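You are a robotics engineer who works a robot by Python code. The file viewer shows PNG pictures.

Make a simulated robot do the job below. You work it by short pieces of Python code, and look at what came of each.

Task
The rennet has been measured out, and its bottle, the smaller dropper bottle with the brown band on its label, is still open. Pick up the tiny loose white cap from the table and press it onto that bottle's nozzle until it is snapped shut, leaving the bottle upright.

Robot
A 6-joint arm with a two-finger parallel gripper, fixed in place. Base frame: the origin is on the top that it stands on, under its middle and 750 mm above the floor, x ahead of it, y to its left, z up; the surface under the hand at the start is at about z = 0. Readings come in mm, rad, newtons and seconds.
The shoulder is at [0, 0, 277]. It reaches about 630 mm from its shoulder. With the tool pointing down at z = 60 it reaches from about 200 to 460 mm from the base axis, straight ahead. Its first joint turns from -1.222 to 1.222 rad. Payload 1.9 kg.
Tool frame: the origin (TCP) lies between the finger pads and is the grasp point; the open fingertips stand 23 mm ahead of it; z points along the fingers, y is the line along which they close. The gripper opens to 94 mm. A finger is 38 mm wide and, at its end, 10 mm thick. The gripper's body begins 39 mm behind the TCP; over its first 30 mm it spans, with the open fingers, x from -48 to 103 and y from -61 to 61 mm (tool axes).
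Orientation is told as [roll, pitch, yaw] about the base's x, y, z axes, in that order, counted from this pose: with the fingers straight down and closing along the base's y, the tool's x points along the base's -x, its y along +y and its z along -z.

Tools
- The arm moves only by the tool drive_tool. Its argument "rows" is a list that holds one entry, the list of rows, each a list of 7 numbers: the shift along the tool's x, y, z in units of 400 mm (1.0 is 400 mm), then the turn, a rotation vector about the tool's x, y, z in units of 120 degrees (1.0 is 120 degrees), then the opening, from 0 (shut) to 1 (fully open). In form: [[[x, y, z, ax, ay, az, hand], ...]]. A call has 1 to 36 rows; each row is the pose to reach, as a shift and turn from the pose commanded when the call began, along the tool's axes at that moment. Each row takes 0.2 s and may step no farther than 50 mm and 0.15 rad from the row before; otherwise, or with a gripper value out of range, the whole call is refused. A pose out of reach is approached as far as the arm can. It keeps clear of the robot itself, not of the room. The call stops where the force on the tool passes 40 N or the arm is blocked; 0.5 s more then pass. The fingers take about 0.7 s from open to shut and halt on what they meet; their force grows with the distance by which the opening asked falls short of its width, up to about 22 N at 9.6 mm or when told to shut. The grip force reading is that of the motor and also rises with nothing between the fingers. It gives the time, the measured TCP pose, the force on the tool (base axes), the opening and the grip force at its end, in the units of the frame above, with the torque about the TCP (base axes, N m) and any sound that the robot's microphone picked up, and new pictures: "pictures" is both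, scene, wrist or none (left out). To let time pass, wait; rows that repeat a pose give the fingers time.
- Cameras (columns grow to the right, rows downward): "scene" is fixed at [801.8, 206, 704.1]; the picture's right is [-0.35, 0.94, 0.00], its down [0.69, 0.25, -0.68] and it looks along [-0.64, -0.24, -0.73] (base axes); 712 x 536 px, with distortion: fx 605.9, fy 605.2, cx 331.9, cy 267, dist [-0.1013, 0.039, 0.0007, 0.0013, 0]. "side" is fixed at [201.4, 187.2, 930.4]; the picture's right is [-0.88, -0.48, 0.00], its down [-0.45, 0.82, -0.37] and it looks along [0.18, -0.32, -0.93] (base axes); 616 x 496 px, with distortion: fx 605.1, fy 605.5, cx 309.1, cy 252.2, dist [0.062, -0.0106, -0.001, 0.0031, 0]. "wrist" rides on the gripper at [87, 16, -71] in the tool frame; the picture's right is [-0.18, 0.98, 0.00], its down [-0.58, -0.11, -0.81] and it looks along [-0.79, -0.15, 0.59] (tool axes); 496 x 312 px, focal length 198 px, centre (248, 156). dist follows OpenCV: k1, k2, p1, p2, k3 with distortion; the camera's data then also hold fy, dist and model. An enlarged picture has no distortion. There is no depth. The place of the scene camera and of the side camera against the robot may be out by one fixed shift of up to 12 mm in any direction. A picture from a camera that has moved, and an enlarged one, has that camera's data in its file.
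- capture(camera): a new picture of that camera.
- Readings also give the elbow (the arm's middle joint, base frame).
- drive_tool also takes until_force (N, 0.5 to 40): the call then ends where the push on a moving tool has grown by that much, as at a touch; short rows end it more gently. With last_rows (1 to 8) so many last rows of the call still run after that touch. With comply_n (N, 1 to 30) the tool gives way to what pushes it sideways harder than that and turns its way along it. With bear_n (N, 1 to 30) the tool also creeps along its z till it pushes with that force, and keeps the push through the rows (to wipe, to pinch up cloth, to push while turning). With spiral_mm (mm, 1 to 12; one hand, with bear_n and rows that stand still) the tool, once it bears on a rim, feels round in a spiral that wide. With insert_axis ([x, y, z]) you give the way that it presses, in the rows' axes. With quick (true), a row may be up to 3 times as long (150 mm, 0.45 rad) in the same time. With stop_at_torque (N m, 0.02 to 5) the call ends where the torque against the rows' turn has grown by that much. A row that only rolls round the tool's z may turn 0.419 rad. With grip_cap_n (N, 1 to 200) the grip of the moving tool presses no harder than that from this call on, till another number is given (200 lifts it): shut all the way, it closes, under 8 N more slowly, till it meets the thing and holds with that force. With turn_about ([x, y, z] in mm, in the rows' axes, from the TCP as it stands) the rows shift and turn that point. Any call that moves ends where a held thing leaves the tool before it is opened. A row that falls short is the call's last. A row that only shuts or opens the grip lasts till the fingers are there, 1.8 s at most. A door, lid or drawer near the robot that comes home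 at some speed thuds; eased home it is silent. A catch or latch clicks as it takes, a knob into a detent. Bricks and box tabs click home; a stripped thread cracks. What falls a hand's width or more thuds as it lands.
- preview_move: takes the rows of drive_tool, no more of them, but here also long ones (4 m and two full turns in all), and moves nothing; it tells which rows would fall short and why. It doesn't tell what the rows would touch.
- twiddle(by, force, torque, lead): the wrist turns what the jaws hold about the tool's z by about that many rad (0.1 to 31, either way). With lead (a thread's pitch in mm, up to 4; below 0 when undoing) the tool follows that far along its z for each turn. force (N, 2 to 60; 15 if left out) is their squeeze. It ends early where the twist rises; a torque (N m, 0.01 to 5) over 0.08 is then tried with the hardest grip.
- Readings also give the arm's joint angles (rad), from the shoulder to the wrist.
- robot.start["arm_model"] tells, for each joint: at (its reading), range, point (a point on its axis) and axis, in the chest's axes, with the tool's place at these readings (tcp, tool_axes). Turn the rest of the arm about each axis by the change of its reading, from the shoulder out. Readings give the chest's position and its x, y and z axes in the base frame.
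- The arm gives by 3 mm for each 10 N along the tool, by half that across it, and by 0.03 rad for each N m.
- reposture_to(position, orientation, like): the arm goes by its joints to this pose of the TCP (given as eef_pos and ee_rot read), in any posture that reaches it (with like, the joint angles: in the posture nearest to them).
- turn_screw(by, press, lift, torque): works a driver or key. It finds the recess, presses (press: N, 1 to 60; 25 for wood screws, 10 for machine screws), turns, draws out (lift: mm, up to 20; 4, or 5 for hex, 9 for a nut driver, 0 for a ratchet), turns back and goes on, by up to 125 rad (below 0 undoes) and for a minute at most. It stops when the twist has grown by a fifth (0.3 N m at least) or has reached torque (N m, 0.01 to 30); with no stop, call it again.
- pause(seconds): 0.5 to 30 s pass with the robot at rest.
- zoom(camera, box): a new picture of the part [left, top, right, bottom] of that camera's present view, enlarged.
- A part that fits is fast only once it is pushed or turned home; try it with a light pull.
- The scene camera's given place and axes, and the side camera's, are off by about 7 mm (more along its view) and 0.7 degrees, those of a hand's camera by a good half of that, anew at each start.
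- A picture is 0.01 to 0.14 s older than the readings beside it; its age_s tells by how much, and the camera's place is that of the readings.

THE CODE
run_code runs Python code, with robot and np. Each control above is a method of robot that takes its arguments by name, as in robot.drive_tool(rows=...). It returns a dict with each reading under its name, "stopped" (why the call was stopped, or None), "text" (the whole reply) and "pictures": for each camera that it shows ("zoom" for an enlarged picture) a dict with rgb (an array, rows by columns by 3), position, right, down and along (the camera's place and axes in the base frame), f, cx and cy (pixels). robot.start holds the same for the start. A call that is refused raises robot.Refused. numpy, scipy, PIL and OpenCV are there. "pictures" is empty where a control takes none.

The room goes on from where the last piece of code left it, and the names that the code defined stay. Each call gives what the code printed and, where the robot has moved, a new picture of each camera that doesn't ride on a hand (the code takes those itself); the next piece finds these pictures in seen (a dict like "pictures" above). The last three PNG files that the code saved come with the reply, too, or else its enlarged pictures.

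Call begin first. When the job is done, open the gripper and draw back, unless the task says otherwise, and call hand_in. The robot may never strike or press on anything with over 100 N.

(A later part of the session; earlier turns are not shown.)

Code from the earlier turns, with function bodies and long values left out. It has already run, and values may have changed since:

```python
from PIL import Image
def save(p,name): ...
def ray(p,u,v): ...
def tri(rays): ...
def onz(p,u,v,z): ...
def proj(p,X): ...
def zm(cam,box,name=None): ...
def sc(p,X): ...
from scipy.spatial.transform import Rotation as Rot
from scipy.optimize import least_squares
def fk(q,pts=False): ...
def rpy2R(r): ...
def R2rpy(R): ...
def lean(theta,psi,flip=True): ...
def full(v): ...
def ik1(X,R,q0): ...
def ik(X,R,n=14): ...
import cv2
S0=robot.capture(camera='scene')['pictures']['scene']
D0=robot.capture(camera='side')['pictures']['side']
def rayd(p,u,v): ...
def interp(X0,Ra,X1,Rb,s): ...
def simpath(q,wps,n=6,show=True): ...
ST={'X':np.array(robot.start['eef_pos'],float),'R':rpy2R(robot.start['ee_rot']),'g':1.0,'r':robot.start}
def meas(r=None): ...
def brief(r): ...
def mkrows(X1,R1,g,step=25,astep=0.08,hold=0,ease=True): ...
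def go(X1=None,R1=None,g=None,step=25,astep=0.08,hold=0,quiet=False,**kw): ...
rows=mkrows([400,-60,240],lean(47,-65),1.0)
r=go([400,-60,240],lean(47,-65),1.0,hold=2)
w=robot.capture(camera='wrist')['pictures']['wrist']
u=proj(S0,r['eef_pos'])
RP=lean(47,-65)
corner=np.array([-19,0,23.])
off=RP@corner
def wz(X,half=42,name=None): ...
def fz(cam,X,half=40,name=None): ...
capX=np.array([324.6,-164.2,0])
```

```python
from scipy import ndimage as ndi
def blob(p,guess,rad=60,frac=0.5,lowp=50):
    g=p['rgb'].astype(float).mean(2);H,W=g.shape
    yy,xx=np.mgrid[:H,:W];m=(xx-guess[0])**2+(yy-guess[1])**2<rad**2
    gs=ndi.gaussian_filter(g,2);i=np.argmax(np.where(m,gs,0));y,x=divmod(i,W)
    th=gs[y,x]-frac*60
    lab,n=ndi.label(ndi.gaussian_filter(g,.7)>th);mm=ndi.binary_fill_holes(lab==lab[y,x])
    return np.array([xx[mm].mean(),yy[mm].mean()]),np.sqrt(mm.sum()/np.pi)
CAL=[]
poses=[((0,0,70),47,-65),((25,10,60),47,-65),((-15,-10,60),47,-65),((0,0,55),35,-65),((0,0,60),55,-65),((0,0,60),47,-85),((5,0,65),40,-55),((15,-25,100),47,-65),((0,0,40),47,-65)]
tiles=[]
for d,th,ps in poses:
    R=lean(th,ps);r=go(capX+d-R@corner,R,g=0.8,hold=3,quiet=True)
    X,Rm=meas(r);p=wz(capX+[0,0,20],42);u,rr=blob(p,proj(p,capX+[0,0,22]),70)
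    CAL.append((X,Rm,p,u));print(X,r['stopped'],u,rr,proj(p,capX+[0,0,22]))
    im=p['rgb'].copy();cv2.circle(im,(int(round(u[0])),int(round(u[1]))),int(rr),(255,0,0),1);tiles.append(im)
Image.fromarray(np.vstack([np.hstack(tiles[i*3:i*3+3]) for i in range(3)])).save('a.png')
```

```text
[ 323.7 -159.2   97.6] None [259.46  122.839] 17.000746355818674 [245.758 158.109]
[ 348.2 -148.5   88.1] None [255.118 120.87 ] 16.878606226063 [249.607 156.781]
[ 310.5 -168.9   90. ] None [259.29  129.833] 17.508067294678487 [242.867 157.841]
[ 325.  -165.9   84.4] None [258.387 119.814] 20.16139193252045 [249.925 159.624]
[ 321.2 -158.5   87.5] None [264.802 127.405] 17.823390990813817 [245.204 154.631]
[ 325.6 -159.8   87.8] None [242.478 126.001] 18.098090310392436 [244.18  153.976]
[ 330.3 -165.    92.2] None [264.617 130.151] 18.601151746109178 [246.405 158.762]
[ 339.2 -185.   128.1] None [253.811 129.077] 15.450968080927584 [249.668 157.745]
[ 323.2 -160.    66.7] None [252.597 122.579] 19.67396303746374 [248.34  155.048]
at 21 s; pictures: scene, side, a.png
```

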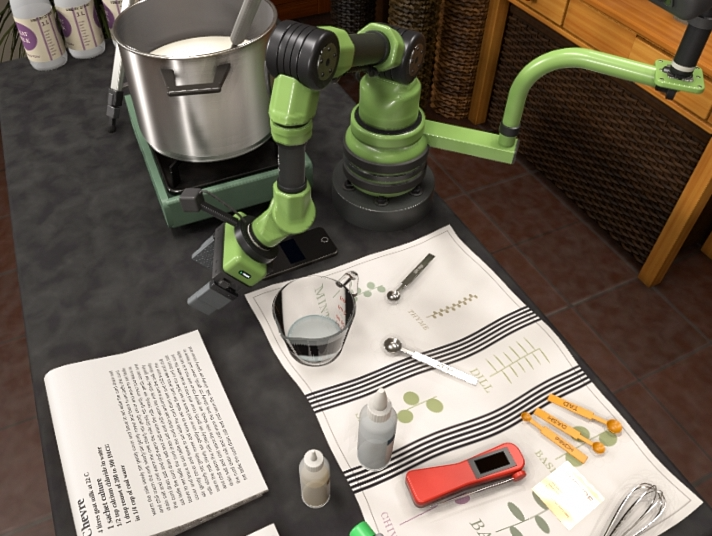

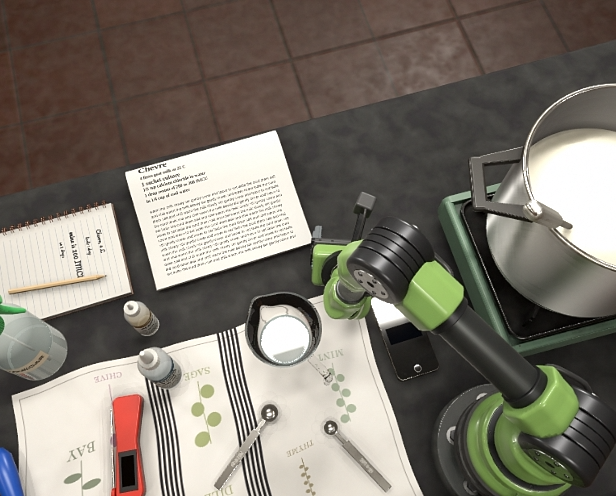

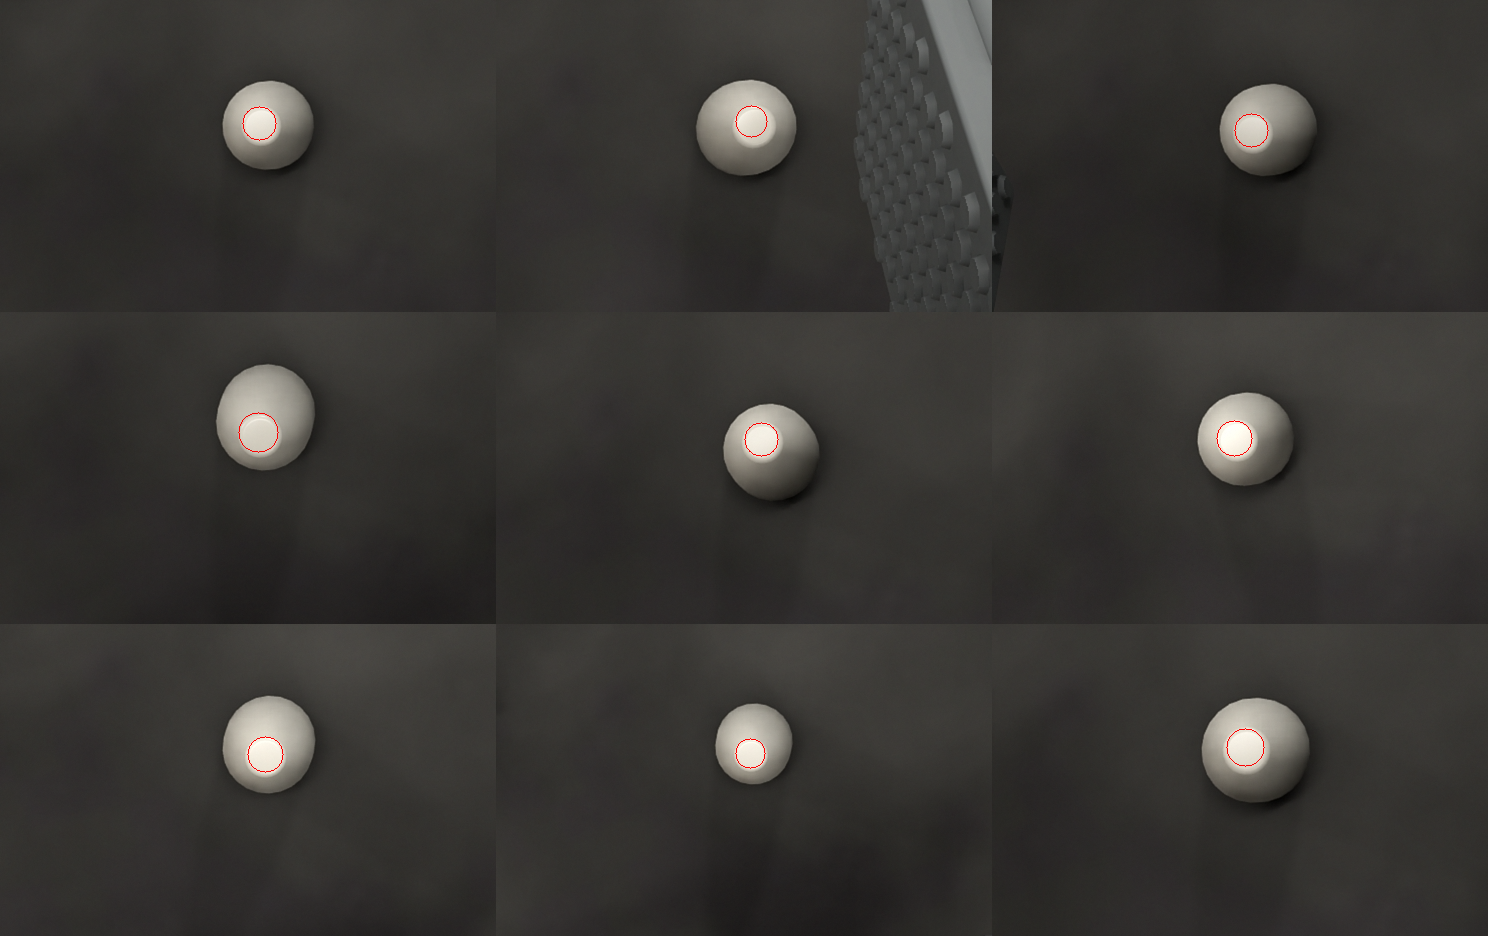

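```python
def camtool(p,X,Rm):
    C=np.column_stack([p['right'],p['down'],p['along']]);return Rm.T@(p['position']-X),Rm.T@C
for X,Rm,p,u in CAL[:3]: print(camtool(p,X,Rm)[0])
CT=np.mean([camtool(p,X,Rm)[0] for X,Rm,p,u in CAL],0)
CR=Rot.from_matrix([camtool(p,X,Rm)[1] for X,Rm,p,u in CAL]).mean().as_matrix()
def wcam(p,X,Rm,h):
    C=Rm@CR@Rot.from_rotvec(h[3:6]).as_matrix()
    return dict(position=X+Rm@(CT+h[:3]),right=C[:,0],down=C[:,1],along=C[:,2],f=p['f'],cx=p['cx'],cy=p['cy'],rgb=p['rgb'])
def projN(p,P):
    q=np.atleast_2d(P)-p['position'];w=q@p['along']
    return np.column_stack([p['cx']+p['f']*(q@p['right'])/w,p['cy']+p['f']*(q@p['down'])/w])
ang=np.linspace(0,2*np.pi,24,endpoint=False);DIRS=np.column_stack([np.cos(ang),np.sin(ang)])
def sil(p,u,th=None):
    g=cv2.resize(p['rgb'].astype(np.float32).mean(2),None,fx=4,fy=4,interpolation=cv2.INTER_CUBIC)
    g=ndi.gaussian_filter(g,3)
    th=th or 80
    lab,n=ndi.label(g>th);m=lab==lab[int(u[1]*4),int(u[0]*4)]
    yy,xx=np.nonzero(m);P=np.column_stack([(xx+.5)/4-.5,(yy+.5)/4-.5]);return (P@DIRS.T).max(0)
a2=np.linspace(0,2*np.pi,72,endpoint=False);CIRC=np.column_stack([np.cos(a2),np.sin(a2),0*a2])
def solid(B,prof,A=np.eye(3)):
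    return np.vstack([(CIRC*r+[0,0,z])@A.T for r,z in prof])+B
SIL=[sil(p,u) for X,Rm,p,u in CAL]
def f(v):
    h=v[:6];B=v[6:9];res=[]
    prof=[(v[9],0),(v[10],11.5),(2.8,v[11])]
    for (X,Rm,p,u),s in zip(CAL,SIL):
        c=wcam(p,X,Rm,h);res+=list((proj(c,B+[0,0,v[11]])-u)/1.5)
        res+=list(((projN(c,solid(B,prof))@DIRS.T).max(0)-s)/4)
    return np.r_[res,h[:3]/4,h[3:]/0.007,(v[11]-21.7)/.5]
s=least_squares(f,np.r_[np.zeros(6),capX,7.8,7.4,21.7],loss='soft_l1');print(s.x,s.cost)
cov=np.linalg.inv(s.jac.T@s.jac);print(np.sqrt(np.diag(cov)))
HC=s.x[:6];capB=s.x[6:9]
for X,Rm,p,u in CAL: print(proj(wcam(p,X,Rm,HC),capB+[0,0,s.x[11]])-u)
X,Rm=meas();wd=ST['r']['width'];print(wd)
tiles=[]
for sy in (-1,1):
  for sx in (-1,1):
    P=X+Rm@[19*sx,sy*wd/2,23];p=wz(P,42);im=p['rgb'].copy()
    for h,col in ((np.zeros(6),(0,0,255)),(HC,(255,0,0))):
        c=wcam(p,X,Rm,h);pts=projN(c,[X+Rm@[a,sy*wd/2,b] for a,b in ((19,-20),(19,23),(-19,23),(-19,-20))])
        cv2.polylines(im,[np.round(pts).astype(np.int32)],False,col,1)
    tiles.append(im)
Image.fromarray(np.vstack([np.hstack(tiles[:2]),np.hstack(tiles[2:])])).save('a.png')
```

```text
[ 88.051  16.944 -70.675]
[ 87.814  14.514 -72.082]
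[ 86.599  17.914 -71.489]
[   1.832   -5.997    2.979    0.       0.015   -0.016  329.167 -171.43
    1.918    7.184    7.115   21.683] 129.01648347735457
[0.853 0.92  1.033 0.003 0.004 0.005 0.461 0.555 0.954 0.115 0.119 0.481]
[ 1.736 -8.056]
[1.536 0.538]
[ 6.49  -6.103]
[-8.063  1.427]
[-5.005  0.3  ]
[ 2.022 -0.851]
[3.535 0.195]
[0.813 0.53 ]
[1.012 1.282]
75.3
at 21 s; pictures: a.png
```

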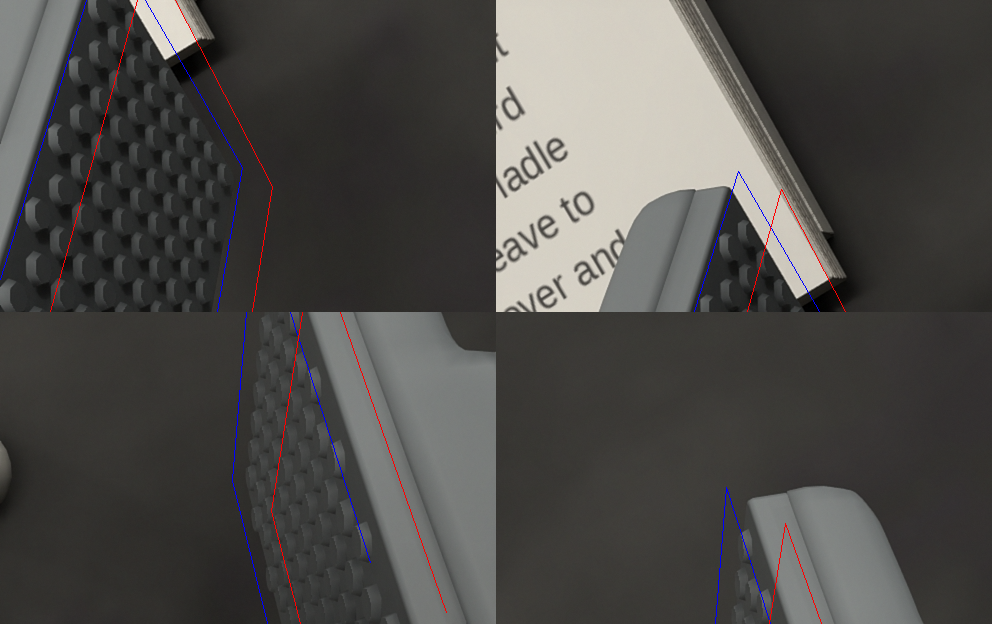

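```python
print(ST['X'],ST['r']['eef_pos'],ST['r']['ee_rot'],ST['r']['joint angles'])
for i in range(3):
    r=robot.pause(seconds=0.5);brief(r)
    rr=robot.capture(camera='wrist');p=rr['pictures']['wrist'];print([k for k in rr],p['position'],camtool(p,*meas(r))[0])
    print(fk(np.array(r['joint angles']))[0])
for X,Rm,p,u in CAL:
    a,b=camtool(p,X,Rm);print(a,np.degrees(Rot.from_matrix(CR.T@b).as_rotvec()))
x,e=tri([ray(p,*u) for X,Rm,p,u in CAL]);print(x,np.round(e,2))
print(rr['text'])
```

```text
[ 322.967 -160.699   69.582] [323.2, -160.0, 66.7] [-0.003, 0.822, 2.009] [0.178, 1.063, 0.0, 2.007, -2.372, 0.911, -0.319]
t 21.5 pos [323.3, -160.2, 66.9] rot [-0.004, 0.821, 2.005] F [-0.3, 0.1, -0.7] T [-0.01, -0.02, -0.02] w 75.3 gf 0.0 stop None
   q [0.178, 1.063, 0.0, 2.007, -2.372, 0.909, -0.321] ['mean force: [0.27, -0.4, -0.03]']
['stopped', 'text', 'taken', 'pictures'] [ 312.7 -171.8  178.2] [ 85.585  14.211 -71.469]
[ 323.404 -159.563   65.727]
t 22.0 pos [323.3, -160.2, 66.9] rot [-0.004, 0.821, 2.005] F [0.7, 0.1, 0.4] T [-0.03, -0.02, -0.01] w 75.3 gf 0.1 stop None
   q [0.18, 1.063, 0.0, 2.007, -2.372, 0.909, -0.321] ['mean force: [-0.21, 0.1, 0.07]']
['stopped', 'text', 'taken', 'pictures'] [ 312.7 -171.8  178.2] [ 85.585  14.211 -71.469]
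[ 323.085 -160.21    65.727]
t 22.5 pos [323.3, -160.2, 66.9] rot [-0.004, 0.821, 2.005] F [0.7, -0.1, -0.3] T [-0.01, 0.02, -0.02] w 75.3 gf 0.0 stop None
   q [0.178, 1.063, 0.0, 2.007, -2.372, 0.909, -0.321] ['mean force: [-0.22, -0.07, 0.27]']
['stopped', 'text', 'taken', 'pictures'] [ 312.7 -171.8  178.2] [ 85.585  14.211 -71.469]
[ 323.404 -159.563   65.727]
[ 88.051  16.944 -70.675] [ 0.079 -0.027 -0.024]
[ 87.814  14.514 -72.082] [0.153 0.019 0.002]
[ 86.599  17.914 -71.489] [-0.034  0.04  -0.068]
[ 87.267  14.193 -70.829] [ 0.072 -0.015 -0.068]
[ 86.977  16.66  -72.881] [-0.085 -0.085 -0.058]
[ 86.873  16.505 -70.711] [-0.08   0.132 -0.041]
[ 86.781  15.998 -72.468] [ 0.031 -0.059  0.129]
[ 88.431  16.028 -71.18 ] [-0.098  0.007  0.068]
[ 85.617  14.306 -71.412] [-0.038 -0.011  0.06 ]
[ 324.859 -169.079   16.237] [1.05 0.74 0.66 0.33 1.18 0.75 0.88 0.73 1.24]
taken
at 23 s; pictures: scene, side
```

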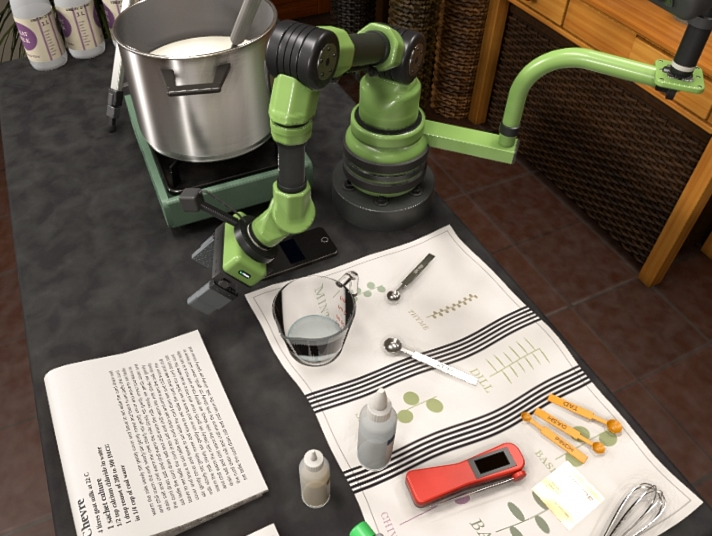

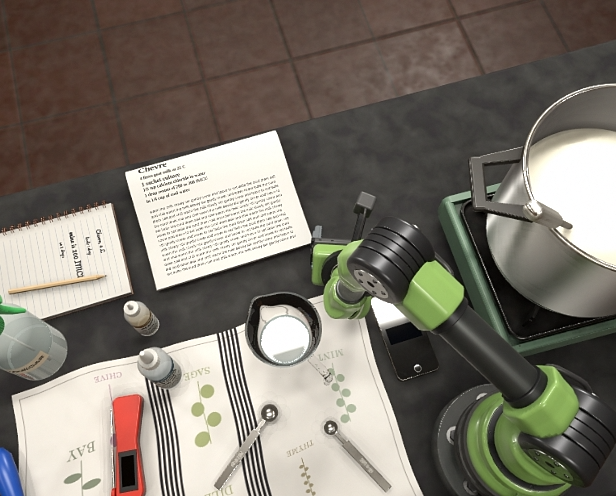

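```python
Z6=np.zeros(6)
def fitcap(p,X,Rm,guess):
    c=wcam(p,X,Rm,Z6);u,rr=blob(p,proj(c,guess+[0,0,22]),70);s=sil(p,u)
    def f(v):
        prof=[(7.8,0),(7.4,11.5),(2.8,21.7)]
        return np.r_[(proj(c,v+[0,0,21.7])-u),((projN(c,solid(v,prof))@DIRS.T).max(0)-s)/2]
    o=least_squares(f,guess);return o.x,o.cost,u
for X,Rm,p,u in CAL:
    c=wcam(p,X,Rm,Z6);print(onz(c,*u,21.7),fitcap(p,X,Rm,np.array([325,-169.,0]))[:2])
capX=np.array([324.9,-168.7,0])
go(capX-off+[0,0,14]+[-0.5,-0.7,0],RP,g=0.45,step=6,hold=2,until_force=3)
X,Rm=meas();p=wz(X+Rm@corner,70,'a.png');print('corner',X+Rm@corner)
s1=fz('scene',capX+[0,0,20],50,'b.png')
```

```text
[ 324.522 -168.445   21.7  ] (array([ 325.475, -168.334,  -11.732]), np.float64(17.39794600011652))
[ 324.257 -169.534   21.7  ] (array([ 323.665, -169.476,   -4.319]), np.float64(6.7223893603744935))
[ 325.665 -168.661   21.7  ] (array([ 329.531, -167.408,  -23.064]), np.float64(65.8433951423729))
[ 323.262 -170.124   21.7  ] (array([ 323.152, -169.56 ,   -2.352]), np.float64(1.233166225359369))
[ 324.035 -170.176   21.7  ] (array([ 327.468, -172.465,  -24.876]), np.float64(85.4606294203065))
[ 325.762 -168.237   21.7  ] (array([ 327.129, -168.448,  -13.043]), np.float64(37.13001156962572))
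[ 324.63  -170.148   21.7  ] (array([ 324.518, -169.868,   -1.982]), np.float64(0.28989391300414347))
[ 325.418 -169.026   21.7  ] (array([ 325.361, -168.672,   -2.708]), np.float64(0.07488094071296628))
[ 324.522 -170.099   21.7  ] (array([ 326.024, -170.125,  -14.522]), np.float64(51.85777519653314))
t 24.1 pos [323.3, -166.4, 41.8] rot [-0.004, 0.821, 2.005] F [0.3, -0.5, -0.7] T [-0.01, -0.02, 0.03] w 42.2 gf 0.1 stop None
   q [0.201, 1.161, 0.0, 1.95, -2.436, 0.937, -0.278] ['mean force: [0.15, -0.03, -0.55]', "joints allow a turn about the tool's z of: [3.142, -2.618]"]
   err [ 0.533 -0.501 -1.782] [ 0.03  -0.158  0.046]
corner [ 325.017 -169.885   12.221]
at 24 s; pictures: scene, side, a.png, b.png
```

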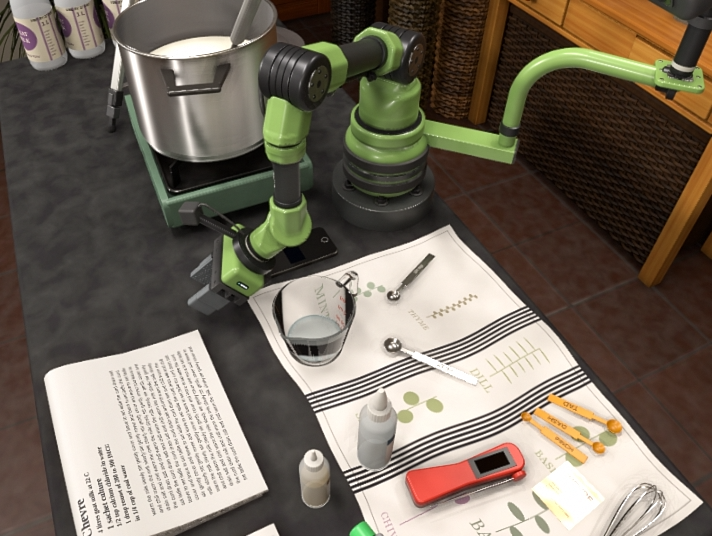

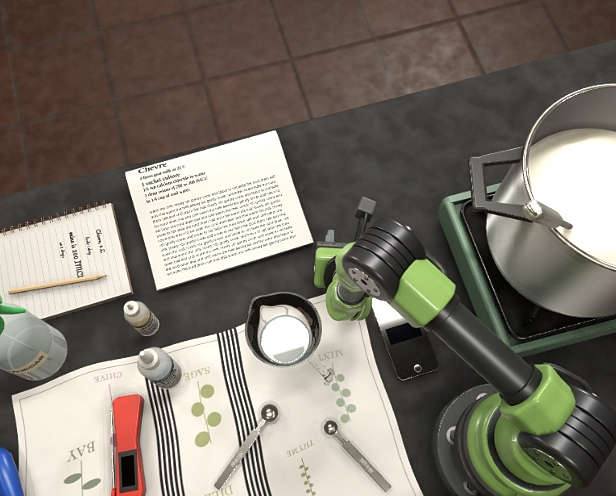

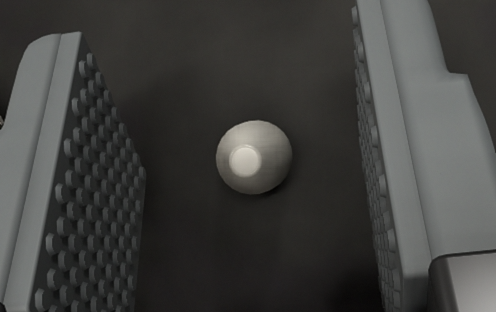

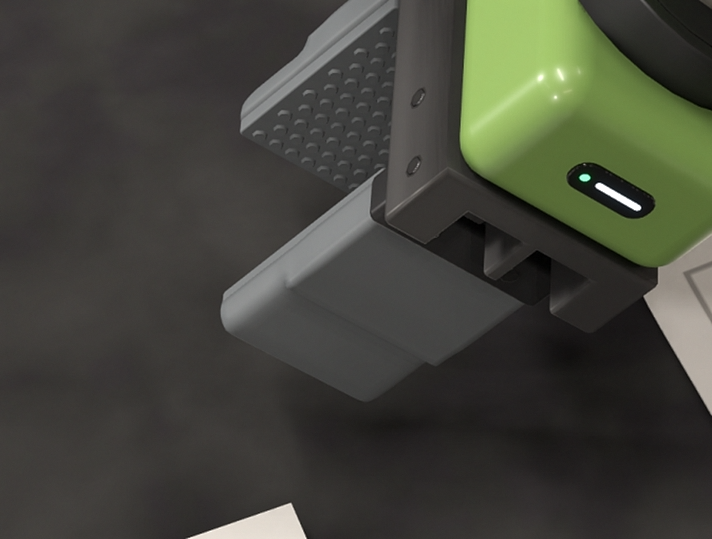

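```python
Xpre=ST['X'].copy()
r=go(Xpre+[0,0,-18],step=0.8,until_force=2.0)
X,Rm=meas();print('corner',X+Rm@corner)
p=wz(X+Rm@corner,70,'a.png');s1=fz('scene',capX+[0,0,20],50,'b.png')
```

```text
t 28.5 pos [322.9, -165.7, 29.2] rot [-0.004, 0.821, 2.007] F [0.3, 0.2, -0.3] T [0.01, -0.01, 0.01] w 42.2 gf 0.0 stop stopped in row 19: the force on the tool changed by as much as was asked; the commanded pose now lies on the row's line, as far along as the tool got
   q [0.201, 1.21, 0.0, 1.916, -2.45, 0.946, -0.267] ["joints allow a turn about the tool's z of: [3.142, -2.618]", "stopped in row 19: the force on the tool changed by as much as was asked; the commanded pose now lies on the row's line, as far along as the tool got"]
   err [0.133 0.199 3.618] [ 0.03  -0.158  0.16 ]
corner [ 324.624 -169.181   -0.379]
at 28 s; pictures: scene, side, a.png, b.png
```

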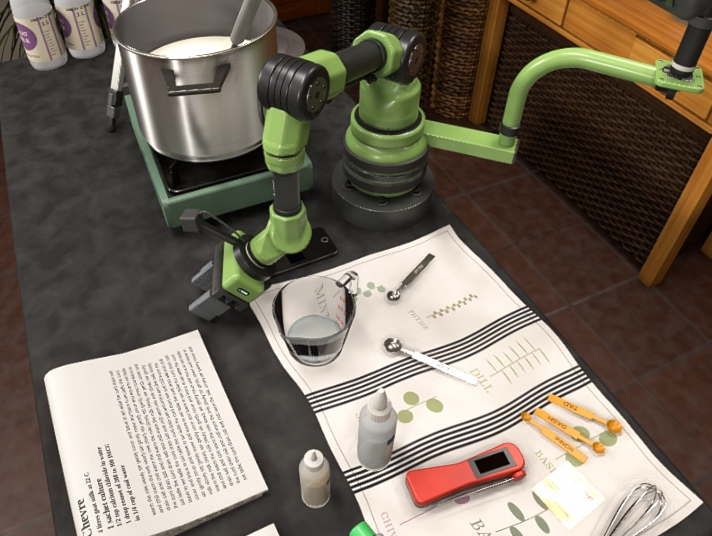

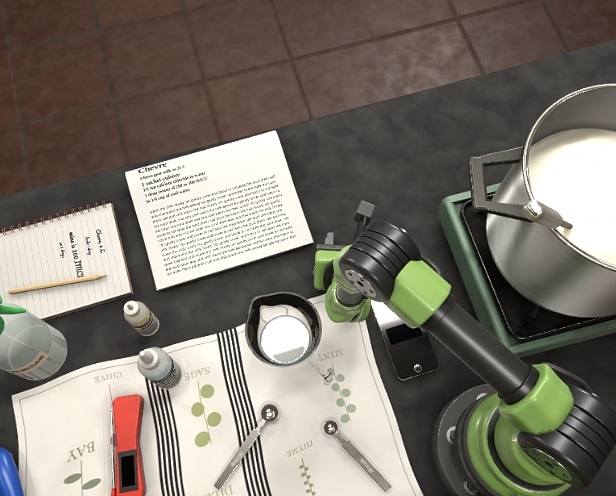

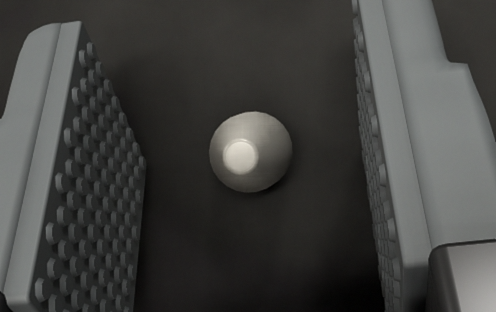

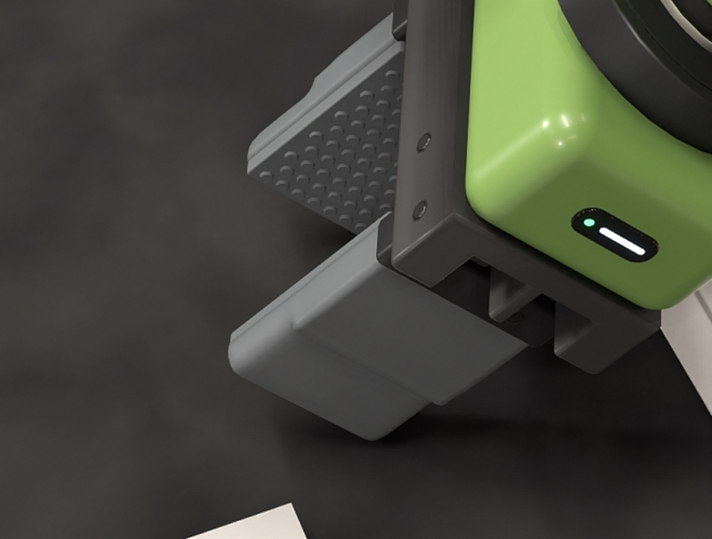

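```python
ST['R']=RP
hd=np.array([np.cos(np.radians(-65)),np.sin(np.radians(-65)),0])
go(ST['X']+[0,0,1.6]-0.6*hd,g=0.24,hold=3)
X,Rm=meas();pA=wz(X+Rm@corner,42,'a.png');preA=(X,Rm)
rows=[[0,0,0,0,0,0,g] for g in (0.2,0.18,0.16,0.13,0.1,0.05,0,0,0)]
r=robot.drive_tool(rows=[rows]);ST['r']=r;ST['g']=0.;brief(r)
X,Rm=meas();pB=wz(X+Rm@corner,42,'b.png');s1=fz('scene',capX+[0,0,20],50,'c.png')
print({k:v for k,v in pA.items() if k in('f','cx','cy')},{k:v for k,v in pB.items() if k in('f','cx','cy')})
```

```text
t 29.3 pos [323.8, -164.6, 30.2] rot [-0.004, 0.821, 2.007] F [0.4, -0.4, -0.1] T [0.0, 0.01, 0.0] w 22.4 gf 0.1 stop None
   q [0.199, 1.204, 0.0, 1.922, -2.449, 0.948, -0.265] ['mean force: [0.04, -0.26, -0.05]', "joints allow a turn about the tool's z of: [3.142, -2.618]"]
   err [ 1.154  0.556 -0.6  ] [ 0.03  -0.158  0.16 ]
t 31.3 pos [323.8, -164.6, 30.1] rot [-0.004, 0.821, 2.007] F [0.2, 0.2, 0.4] T [0.01, 0.01, -0.02] w 13.6 gf 21.7 stop None
   q [0.199, 1.204, 0.0, 1.922, -2.449, 0.948, -0.265] ['mean force: [-0.09, 0.13, -0.06]', "joints allow a turn about the tool's z of: [3.142, -2.618]"]
{'f': 1167.5, 'cx': 218.5, 'cy': 256.4} {'f': 1167.5, 'cx': 218.5, 'cy': 256.4}
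at 31 s; pictures: scene, side, a.png, b.png, c.png
```

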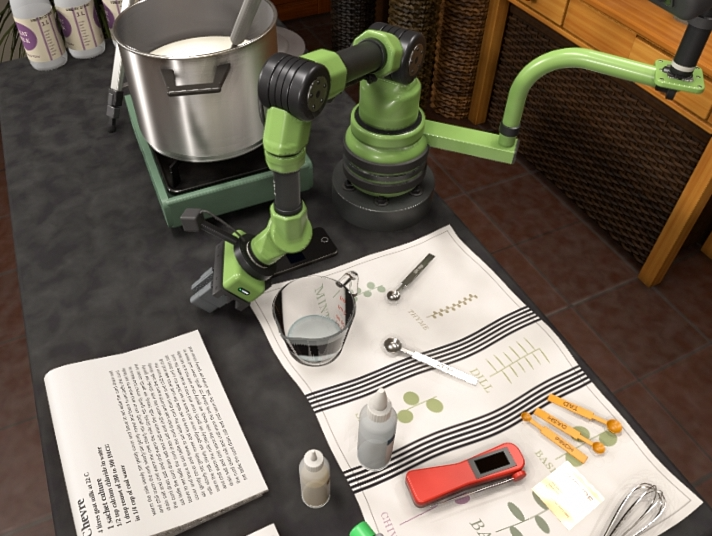

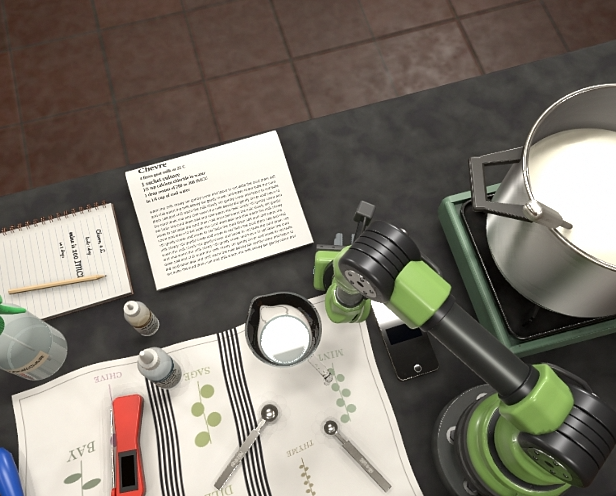

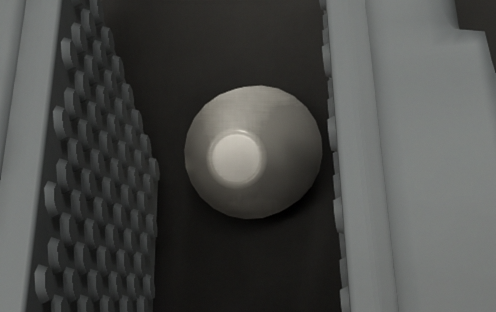

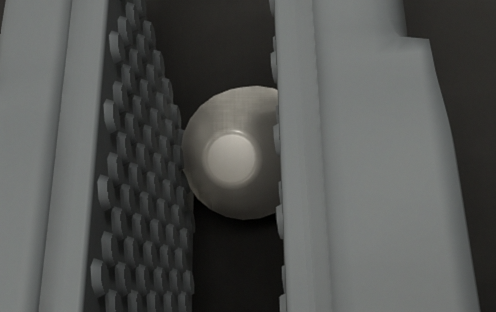

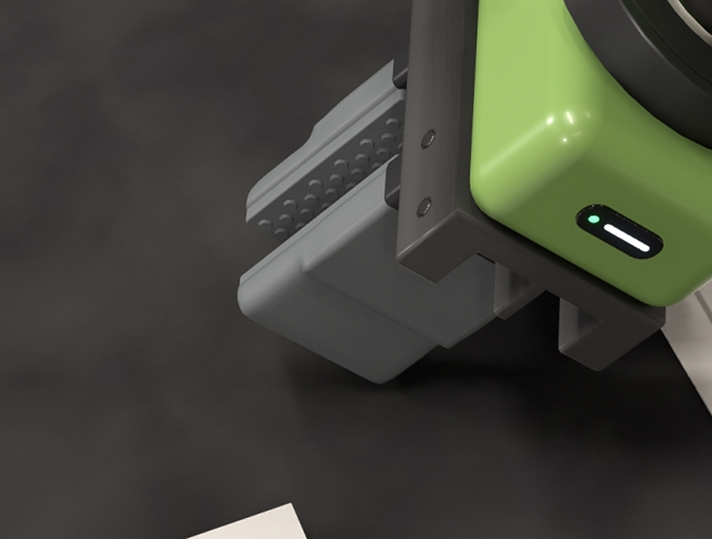

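```python
Xg,Rg=meas()
cB=wcam(pB,Xg,Rg,Z6);zc=(Xg+Rg@corner)[2]-1.2
top=onz(cB,232,158,zc+21.7);capTop_t=Rg.T@(top-Xg);capAx_t=RP.T@[0,0,1.];capBase_t=capTop_t-21.7*capAx_t
print(capTop_t,capBase_t,capAx_t)
go(ST['X']+[0,0,20],step=5,quiet=True);go(ST['X']+[0,0,70],step=15,hold=1)
X,Rm=meas();pC=zm('wrist',[211,113,295,166],'a.png');print({k:v for k,v in pC.items() if k in('f','cx','cy')})
go([400,-60,240],step=20,hold=1)
qn=np.array(ST['r']['joint angles'])
XT=np.array([480,10,235.]);RT=lean(47,38)
qT,e=ik1(XT,RT,[0.079,0.813,0,1.403,-2.015,-0.406,-1.205]);print(qT,e)
for s in np.linspace(0,1,9):
    X,M=fk(qn+(qT-qn)*s);print(X+M@corner)
```

```text
[-3.956  0.173  9.073] [-19.826   0.173  23.873] [ 0.731  0.    -0.682]
t 34.0 pos [322.0, -165.4, 120.4] rot [-0.004, 0.821, 2.007] F [-0.9, -1.0, -0.5] T [-0.03, -0.02, -0.01] w 13.6 gf 21.8 stop None
   q [0.201, 0.855, 0.0, 2.08, -2.243, 0.829, -0.468] ["joints allow a turn about the tool's z of: [3.491, -2.443]"]
   err [-0.646 -0.244 -0.4  ] [ 0.03  -0.158  0.16 ]
{'f': 1163.9, 'cx': 218.6, 'cy': 253.1}
t 36.3 pos [400.2, -62.1, 243.1] rot [-0.002, 0.821, 2.007] F [-0.3, 0.1, -0.5] T [0.01, 0.0, 0.03] w 13.6 gf 22.0 stop None
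   q [-0.14, 0.67, 0.0, 1.58, -1.353, 1.089, -1.475] ["joints allow a turn about the tool's z of: [4.363, -1.396]"]
   err [ 0.2 -2.1  3.1] [-0.003 -0.088  0.076]
[ 0.167  0.815  0.     1.31  -1.901 -0.789 -1.355] 1.4909929586418732e-13
[402.38  -65.316 211.119]
[442.07  -63.531 215.993]
[474.817 -55.752 221.359]
[499.254 -43.526 225.715]
[514.502 -28.774 227.822]
[520.183 -13.655 226.855]
[516.402  -0.395 222.519]
[503.708   8.892 215.094]
[483.044  12.378 205.417]
at 36 s; pictures: scene, side, a.png
```

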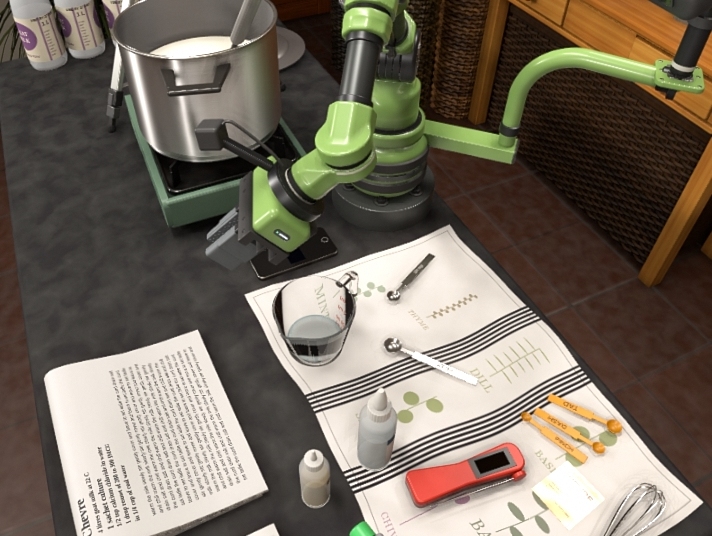

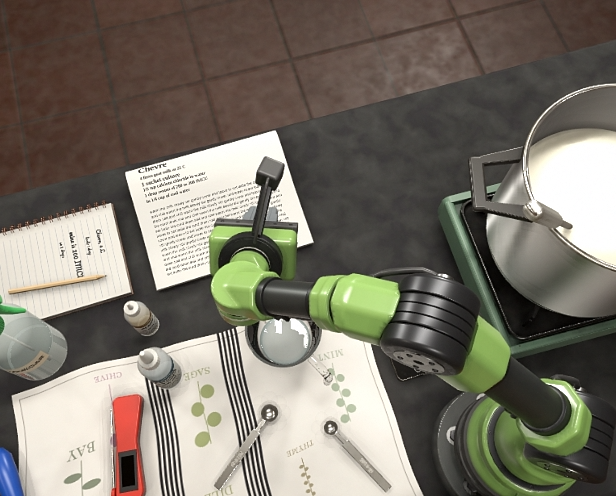

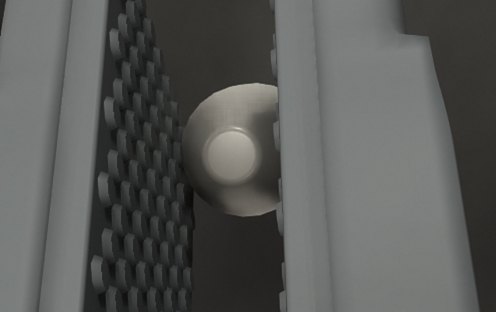

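```python
RT=lean(47,36)
qT,e=ik1(XT,RT,qT)
r=robot.reposture_to(position=list(map(float,XT)),orientation=list(map(float,R2rpy(RT))),like=list(map(float,qT)));brief(r)
ST.update(X=XT.copy(),R=RT,r=r)
X,Rm=meas();print(X-XT,np.degrees(Rot.from_matrix(Rm@RT.T).as_rotvec()))
w=robot.capture(camera='wrist')['pictures']['wrist']
Image.fromarray(w['rgb']).resize((992,624),Image.LANCZOS).save('a.png')
pC=zm('wrist',[211,113,295,166],'b.png')
s1=fz('scene',X+Rm@capBase_t+[0,0,10],59,'c.png')
```

```text
Traceback (most recent call last):
  File "code18", line 4, in <module>
    r=robot.reposture_to(position=list(map(float,XT)),orientation=list(map(float,R2rpy(RT))),like=list(map(float,qT)));brief(r)
Refused: it found no way there; nothing moved
at 36 s; pictures: scene, side
```

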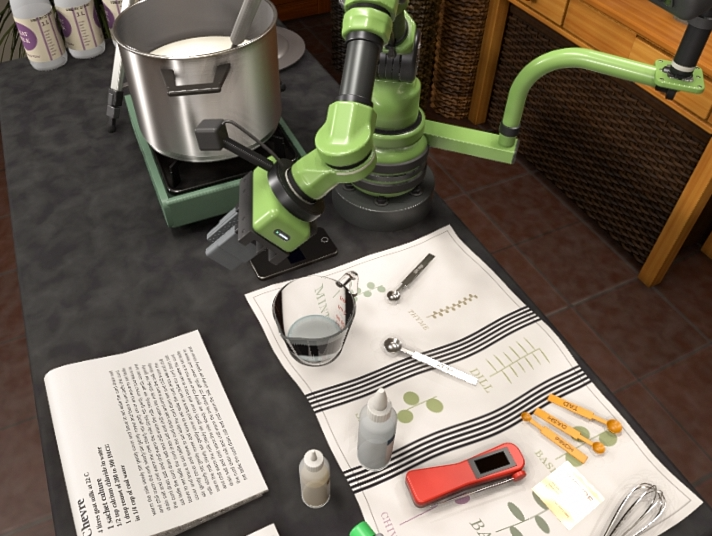

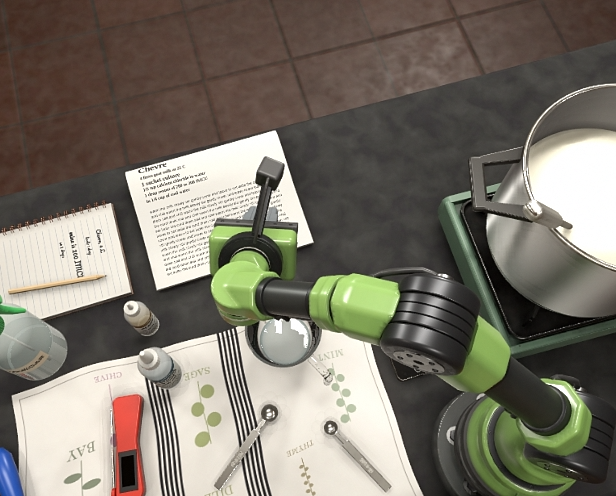

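```python
def rows_from(poses,g):
    X0,Ra=ST['X'],ST['R']
    return [[*map(float,Ra.T@(X-X0)/400),*map(float,Rot.from_matrix(Ra.T@R).as_rotvec()/np.radians(120)),float(g)] for X,R in poses]
qn,_=ik1(ST['X'],ST['R'],np.array(ST['r']['joint angles']))
sols=ik(XT,RT,25);print(qn,sols)
PATHS=[]
for qq in sols:
    poses=[fk(qn+(qq-qn)*s) for s in np.linspace(0,1,33)[1:]]
    PATHS.append((qq,poses))
    print(qq,robot.preview_move(rows=[rows_from(poses,0)])['text'])
    print(np.array([np.r_[X+R@corner,X+R@[103,16,-60]] for X,R in poses[::4]]).round())
print(robot.preview_move(rows=[mkrows(XT,RT,0)])['text'])
```

```text
[-0.146  0.673  0.     1.578 -1.35   1.098 -1.476] [array([0.16 , 0.804, 0.   , 1.333, 0.855, 0.745, 1.4  ]), array([ 0.16 ,  0.803,  0.   ,  1.335, -1.9  , -0.745, -1.357])]
[0.16  0.804 0.    1.333 0.855 0.745 1.4  ] would fall short: row 22 (row 22: joint 4 at its end (1 is at the shoulder); short by 1.0 mm and 1.204 rad; another posture of the arm reaches the last pose)
[[ 400.  -60.  204.  383.  -98.  347.]
 [ 397.  -44.  184.  330. -104.  303.]
 [ 401.  -29.  173.  290.  -72.  261.]
 [ 410.  -16.  168.  277.  -14.  234.]
 [ 421.   -5.  167.  299.   48.  233.]
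 [ 434.    3.  171.  350.   91.  255.]
 [ 449.    9.  179.  416.   97.  293.]
 [ 467.   12.  192.  477.   61.  332.]]
[ 0.16   0.803  0.     1.335 -1.9   -0.745 -1.357] every row is in reach
[[412. -64. 211. 406. -91. 357.]
 [449. -61. 217. 440. -88. 362.]
 [479. -53. 222. 470. -80. 367.]
 [501. -40. 225. 495. -67. 371.]
 [514. -26. 227. 512. -51. 373.]
 [518. -11. 225. 522. -32. 372.]
 [513.   1. 220. 524. -14. 367.]
 [499.  10. 213. 519.   2. 359.]]
would fall short: row 15, 16, 17 (row 15: the arm can't take that pose from this posture; short by 4.0 mm and 0.07 rad; another posture of the arm reaches the last pose)
at 36 s; pictures: scene, side
```

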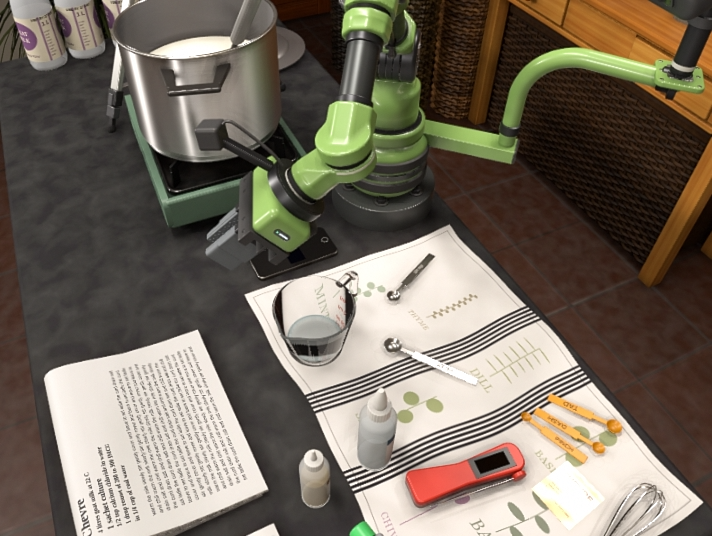

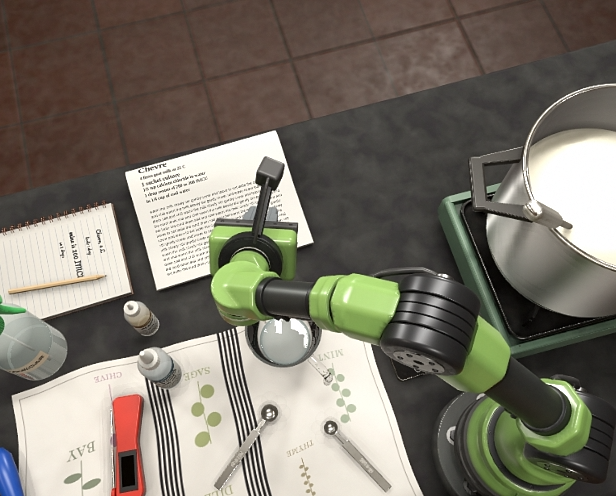

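```python
poses=[p for qq,p in PATHS if qq[5]<0][0]
rows=rows_from(poses+[(XT,RT)]*2,0)
r=robot.drive_tool(rows=[rows]);brief(r)
ST.update(X=XT.copy(),R=RT,r=r)
X,Rm=meas();print(X-XT,np.degrees(Rot.from_matrix(Rm@RT.T).as_rotvec()))
w=robot.capture(camera='wrist')['pictures']['wrist']
Image.fromarray(w['rgb']).resize((992,624),Image.LANCZOS).save('a.png')
pC=zm('wrist',[211,113,295,166],'b.png')
s1=fz('scene',X+Rm@capBase_t+[0,0,10],59,'c.png')
```

```text
t 43.3 pos [481.1, 9.8, 235.3] rot [-0.005, 0.82, -2.521] F [0.1, 0.3, 0.2] T [0.02, 0.01, -0.03] w 13.6 gf 22.3 stop None
   q [0.162, 0.81, 0.0, 1.323, -1.906, -0.75, -1.342] ['mean force: [-0.35, -0.03, 0.08]', "joints allow a turn about the tool's z of: [4.363, -1.571]"]
[ 1.1 -0.2  0.3] [ 0.148  0.128 -0.233]
at 43 s; pictures: scene, side, a.png, b.png, c.png
```

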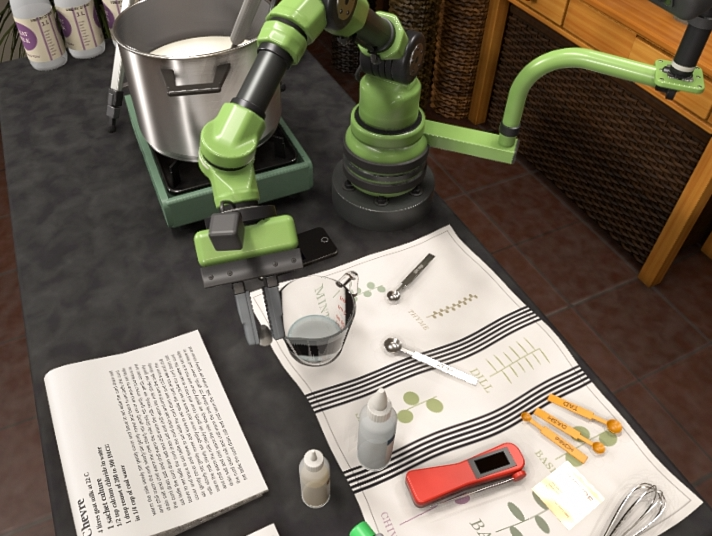

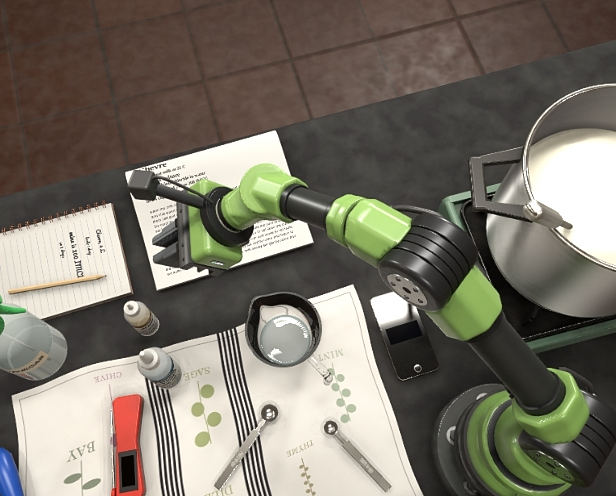

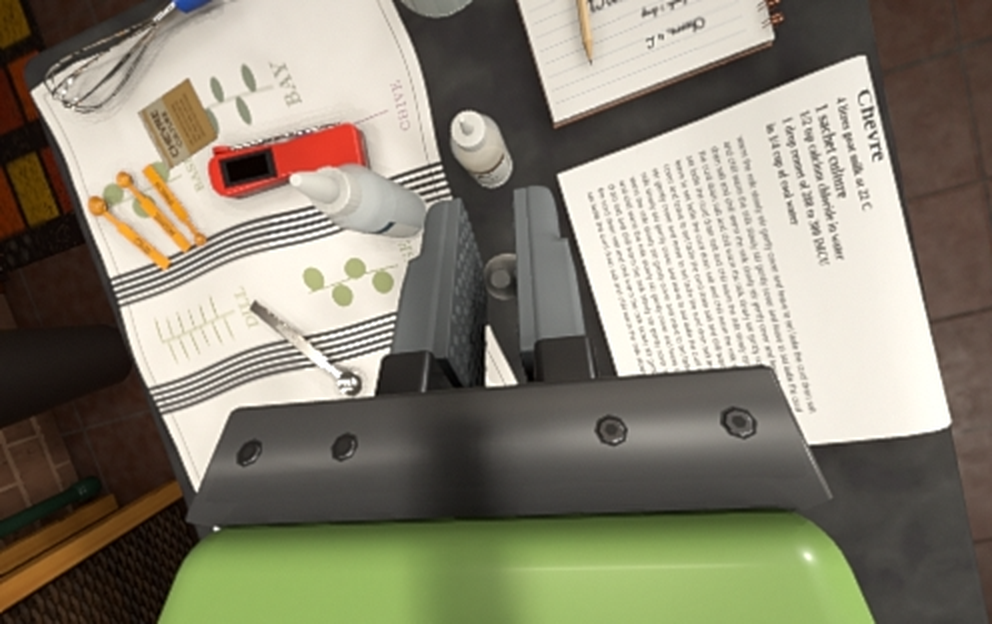

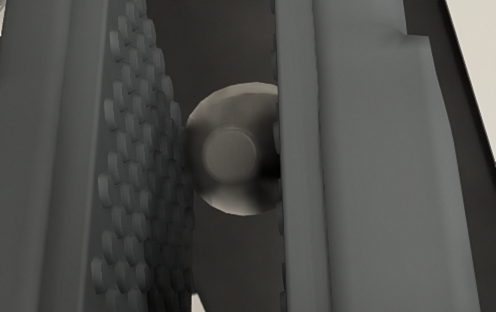

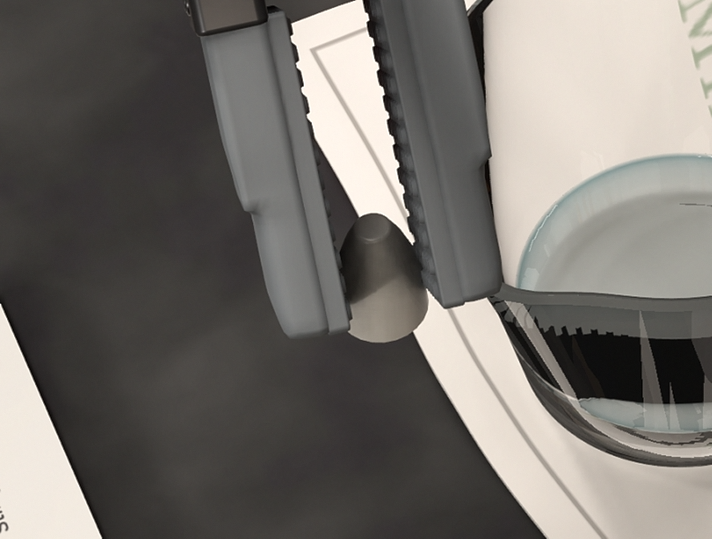

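```python
noz=np.array([541.3,87,117.5]);h=np.array([np.cos(np.radians(36)),np.sin(np.radians(36)),0]);n=np.array([-h[1],h[0],0]);ez=np.array([0,0,1.])
def capto(P,**kw): return go(np.array(P)-RT@capBase_t,RT,**kw)
print(robot.preview_move(rows=[mkrows(noz-[0,0,18]-RT@capBase_t,RT,0)])['text'])
NV=[];tiles=[]
for a,b,c in ((-40,0,50),(-25,-10,30),(-22,0,12)):
    r=capto(noz+a*h+b*n+c*ez,step=10,hold=3,until_force=4);X,Rm=meas()
    if r['stopped']: break
    p=wz(noz,42);s=fz('scene',noz+[0,0,15],59);NV.append((X,Rm,p,s));tiles.append(p['rgb'])
    print(proj(wcam(p,X,Rm,Z6),noz),proj(s,X+Rm@capTop_t))
Image.fromarray(np.hstack(tiles)).save('a.png');save(s,'b.png')
w=robot.capture(camera='wrist')['pictures']['wrist']
Image.fromarray(w['rgb']).resize((992,624),Image.LANCZOS).save('c.png')
```

```text
every row is in reach
t 46.7 pos [505.5, 61.5, 198.9] rot [-0.005, 0.82, -2.521] F [1.0, 0.0, 0.6] T [-0.02, 0.02, 0.0] w 13.6 gf 22.5 stop None
   q [0.024, 0.963, 0.0, 1.194, -1.923, -0.62, -1.312] ['mean force: [0.1, 0.09, -0.35]', "joints allow a turn about the tool's z of: [4.363, -1.571]"]
   err [-0.152  0.186  0.619] [ 0.148  0.128 -0.233]
[246.767 149.692] [ 288.846 -104.829]
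t 48.6 pos [523.8, 62.5, 179.7] rot [-0.005, 0.82, -2.521] F [0.1, -1.3, 0.0] T [0.02, 0.02, -0.01] w 13.6 gf 22.3 stop None
   q [0.023, 1.084, 0.0, 1.023, -1.984, -0.648, -1.22] ['mean force: [0.55, -0.07, 0.18]', "joints allow a turn about the tool's z of: [4.189, -1.745]"]
   err [0.135 0.459 1.419] [ 0.148  0.128 -0.233]
[250.934 154.126] [257.224  46.488]
t 50.2 pos [522.0, 70.6, 161.2] rot [-0.005, 0.82, -2.521] F [0.0, 0.1, -1.1] T [-0.02, -0.03, -0.05] w 13.6 gf 22.4 stop None
   q [0.002, 1.11, 0.0, 1.061, -1.909, -0.592, -1.328] ['mean force: [-0.21, -0.24, -0.32]', "joints allow a turn about the tool's z of: [4.363, -1.571]"]
   err [ 1.786 -1.294  0.919] [ 0.148  0.128 -0.233]
[246.742 156.538] [309.549 107.378]
at 50 s; pictures: scene, side, a.png, b.png, c.png
```

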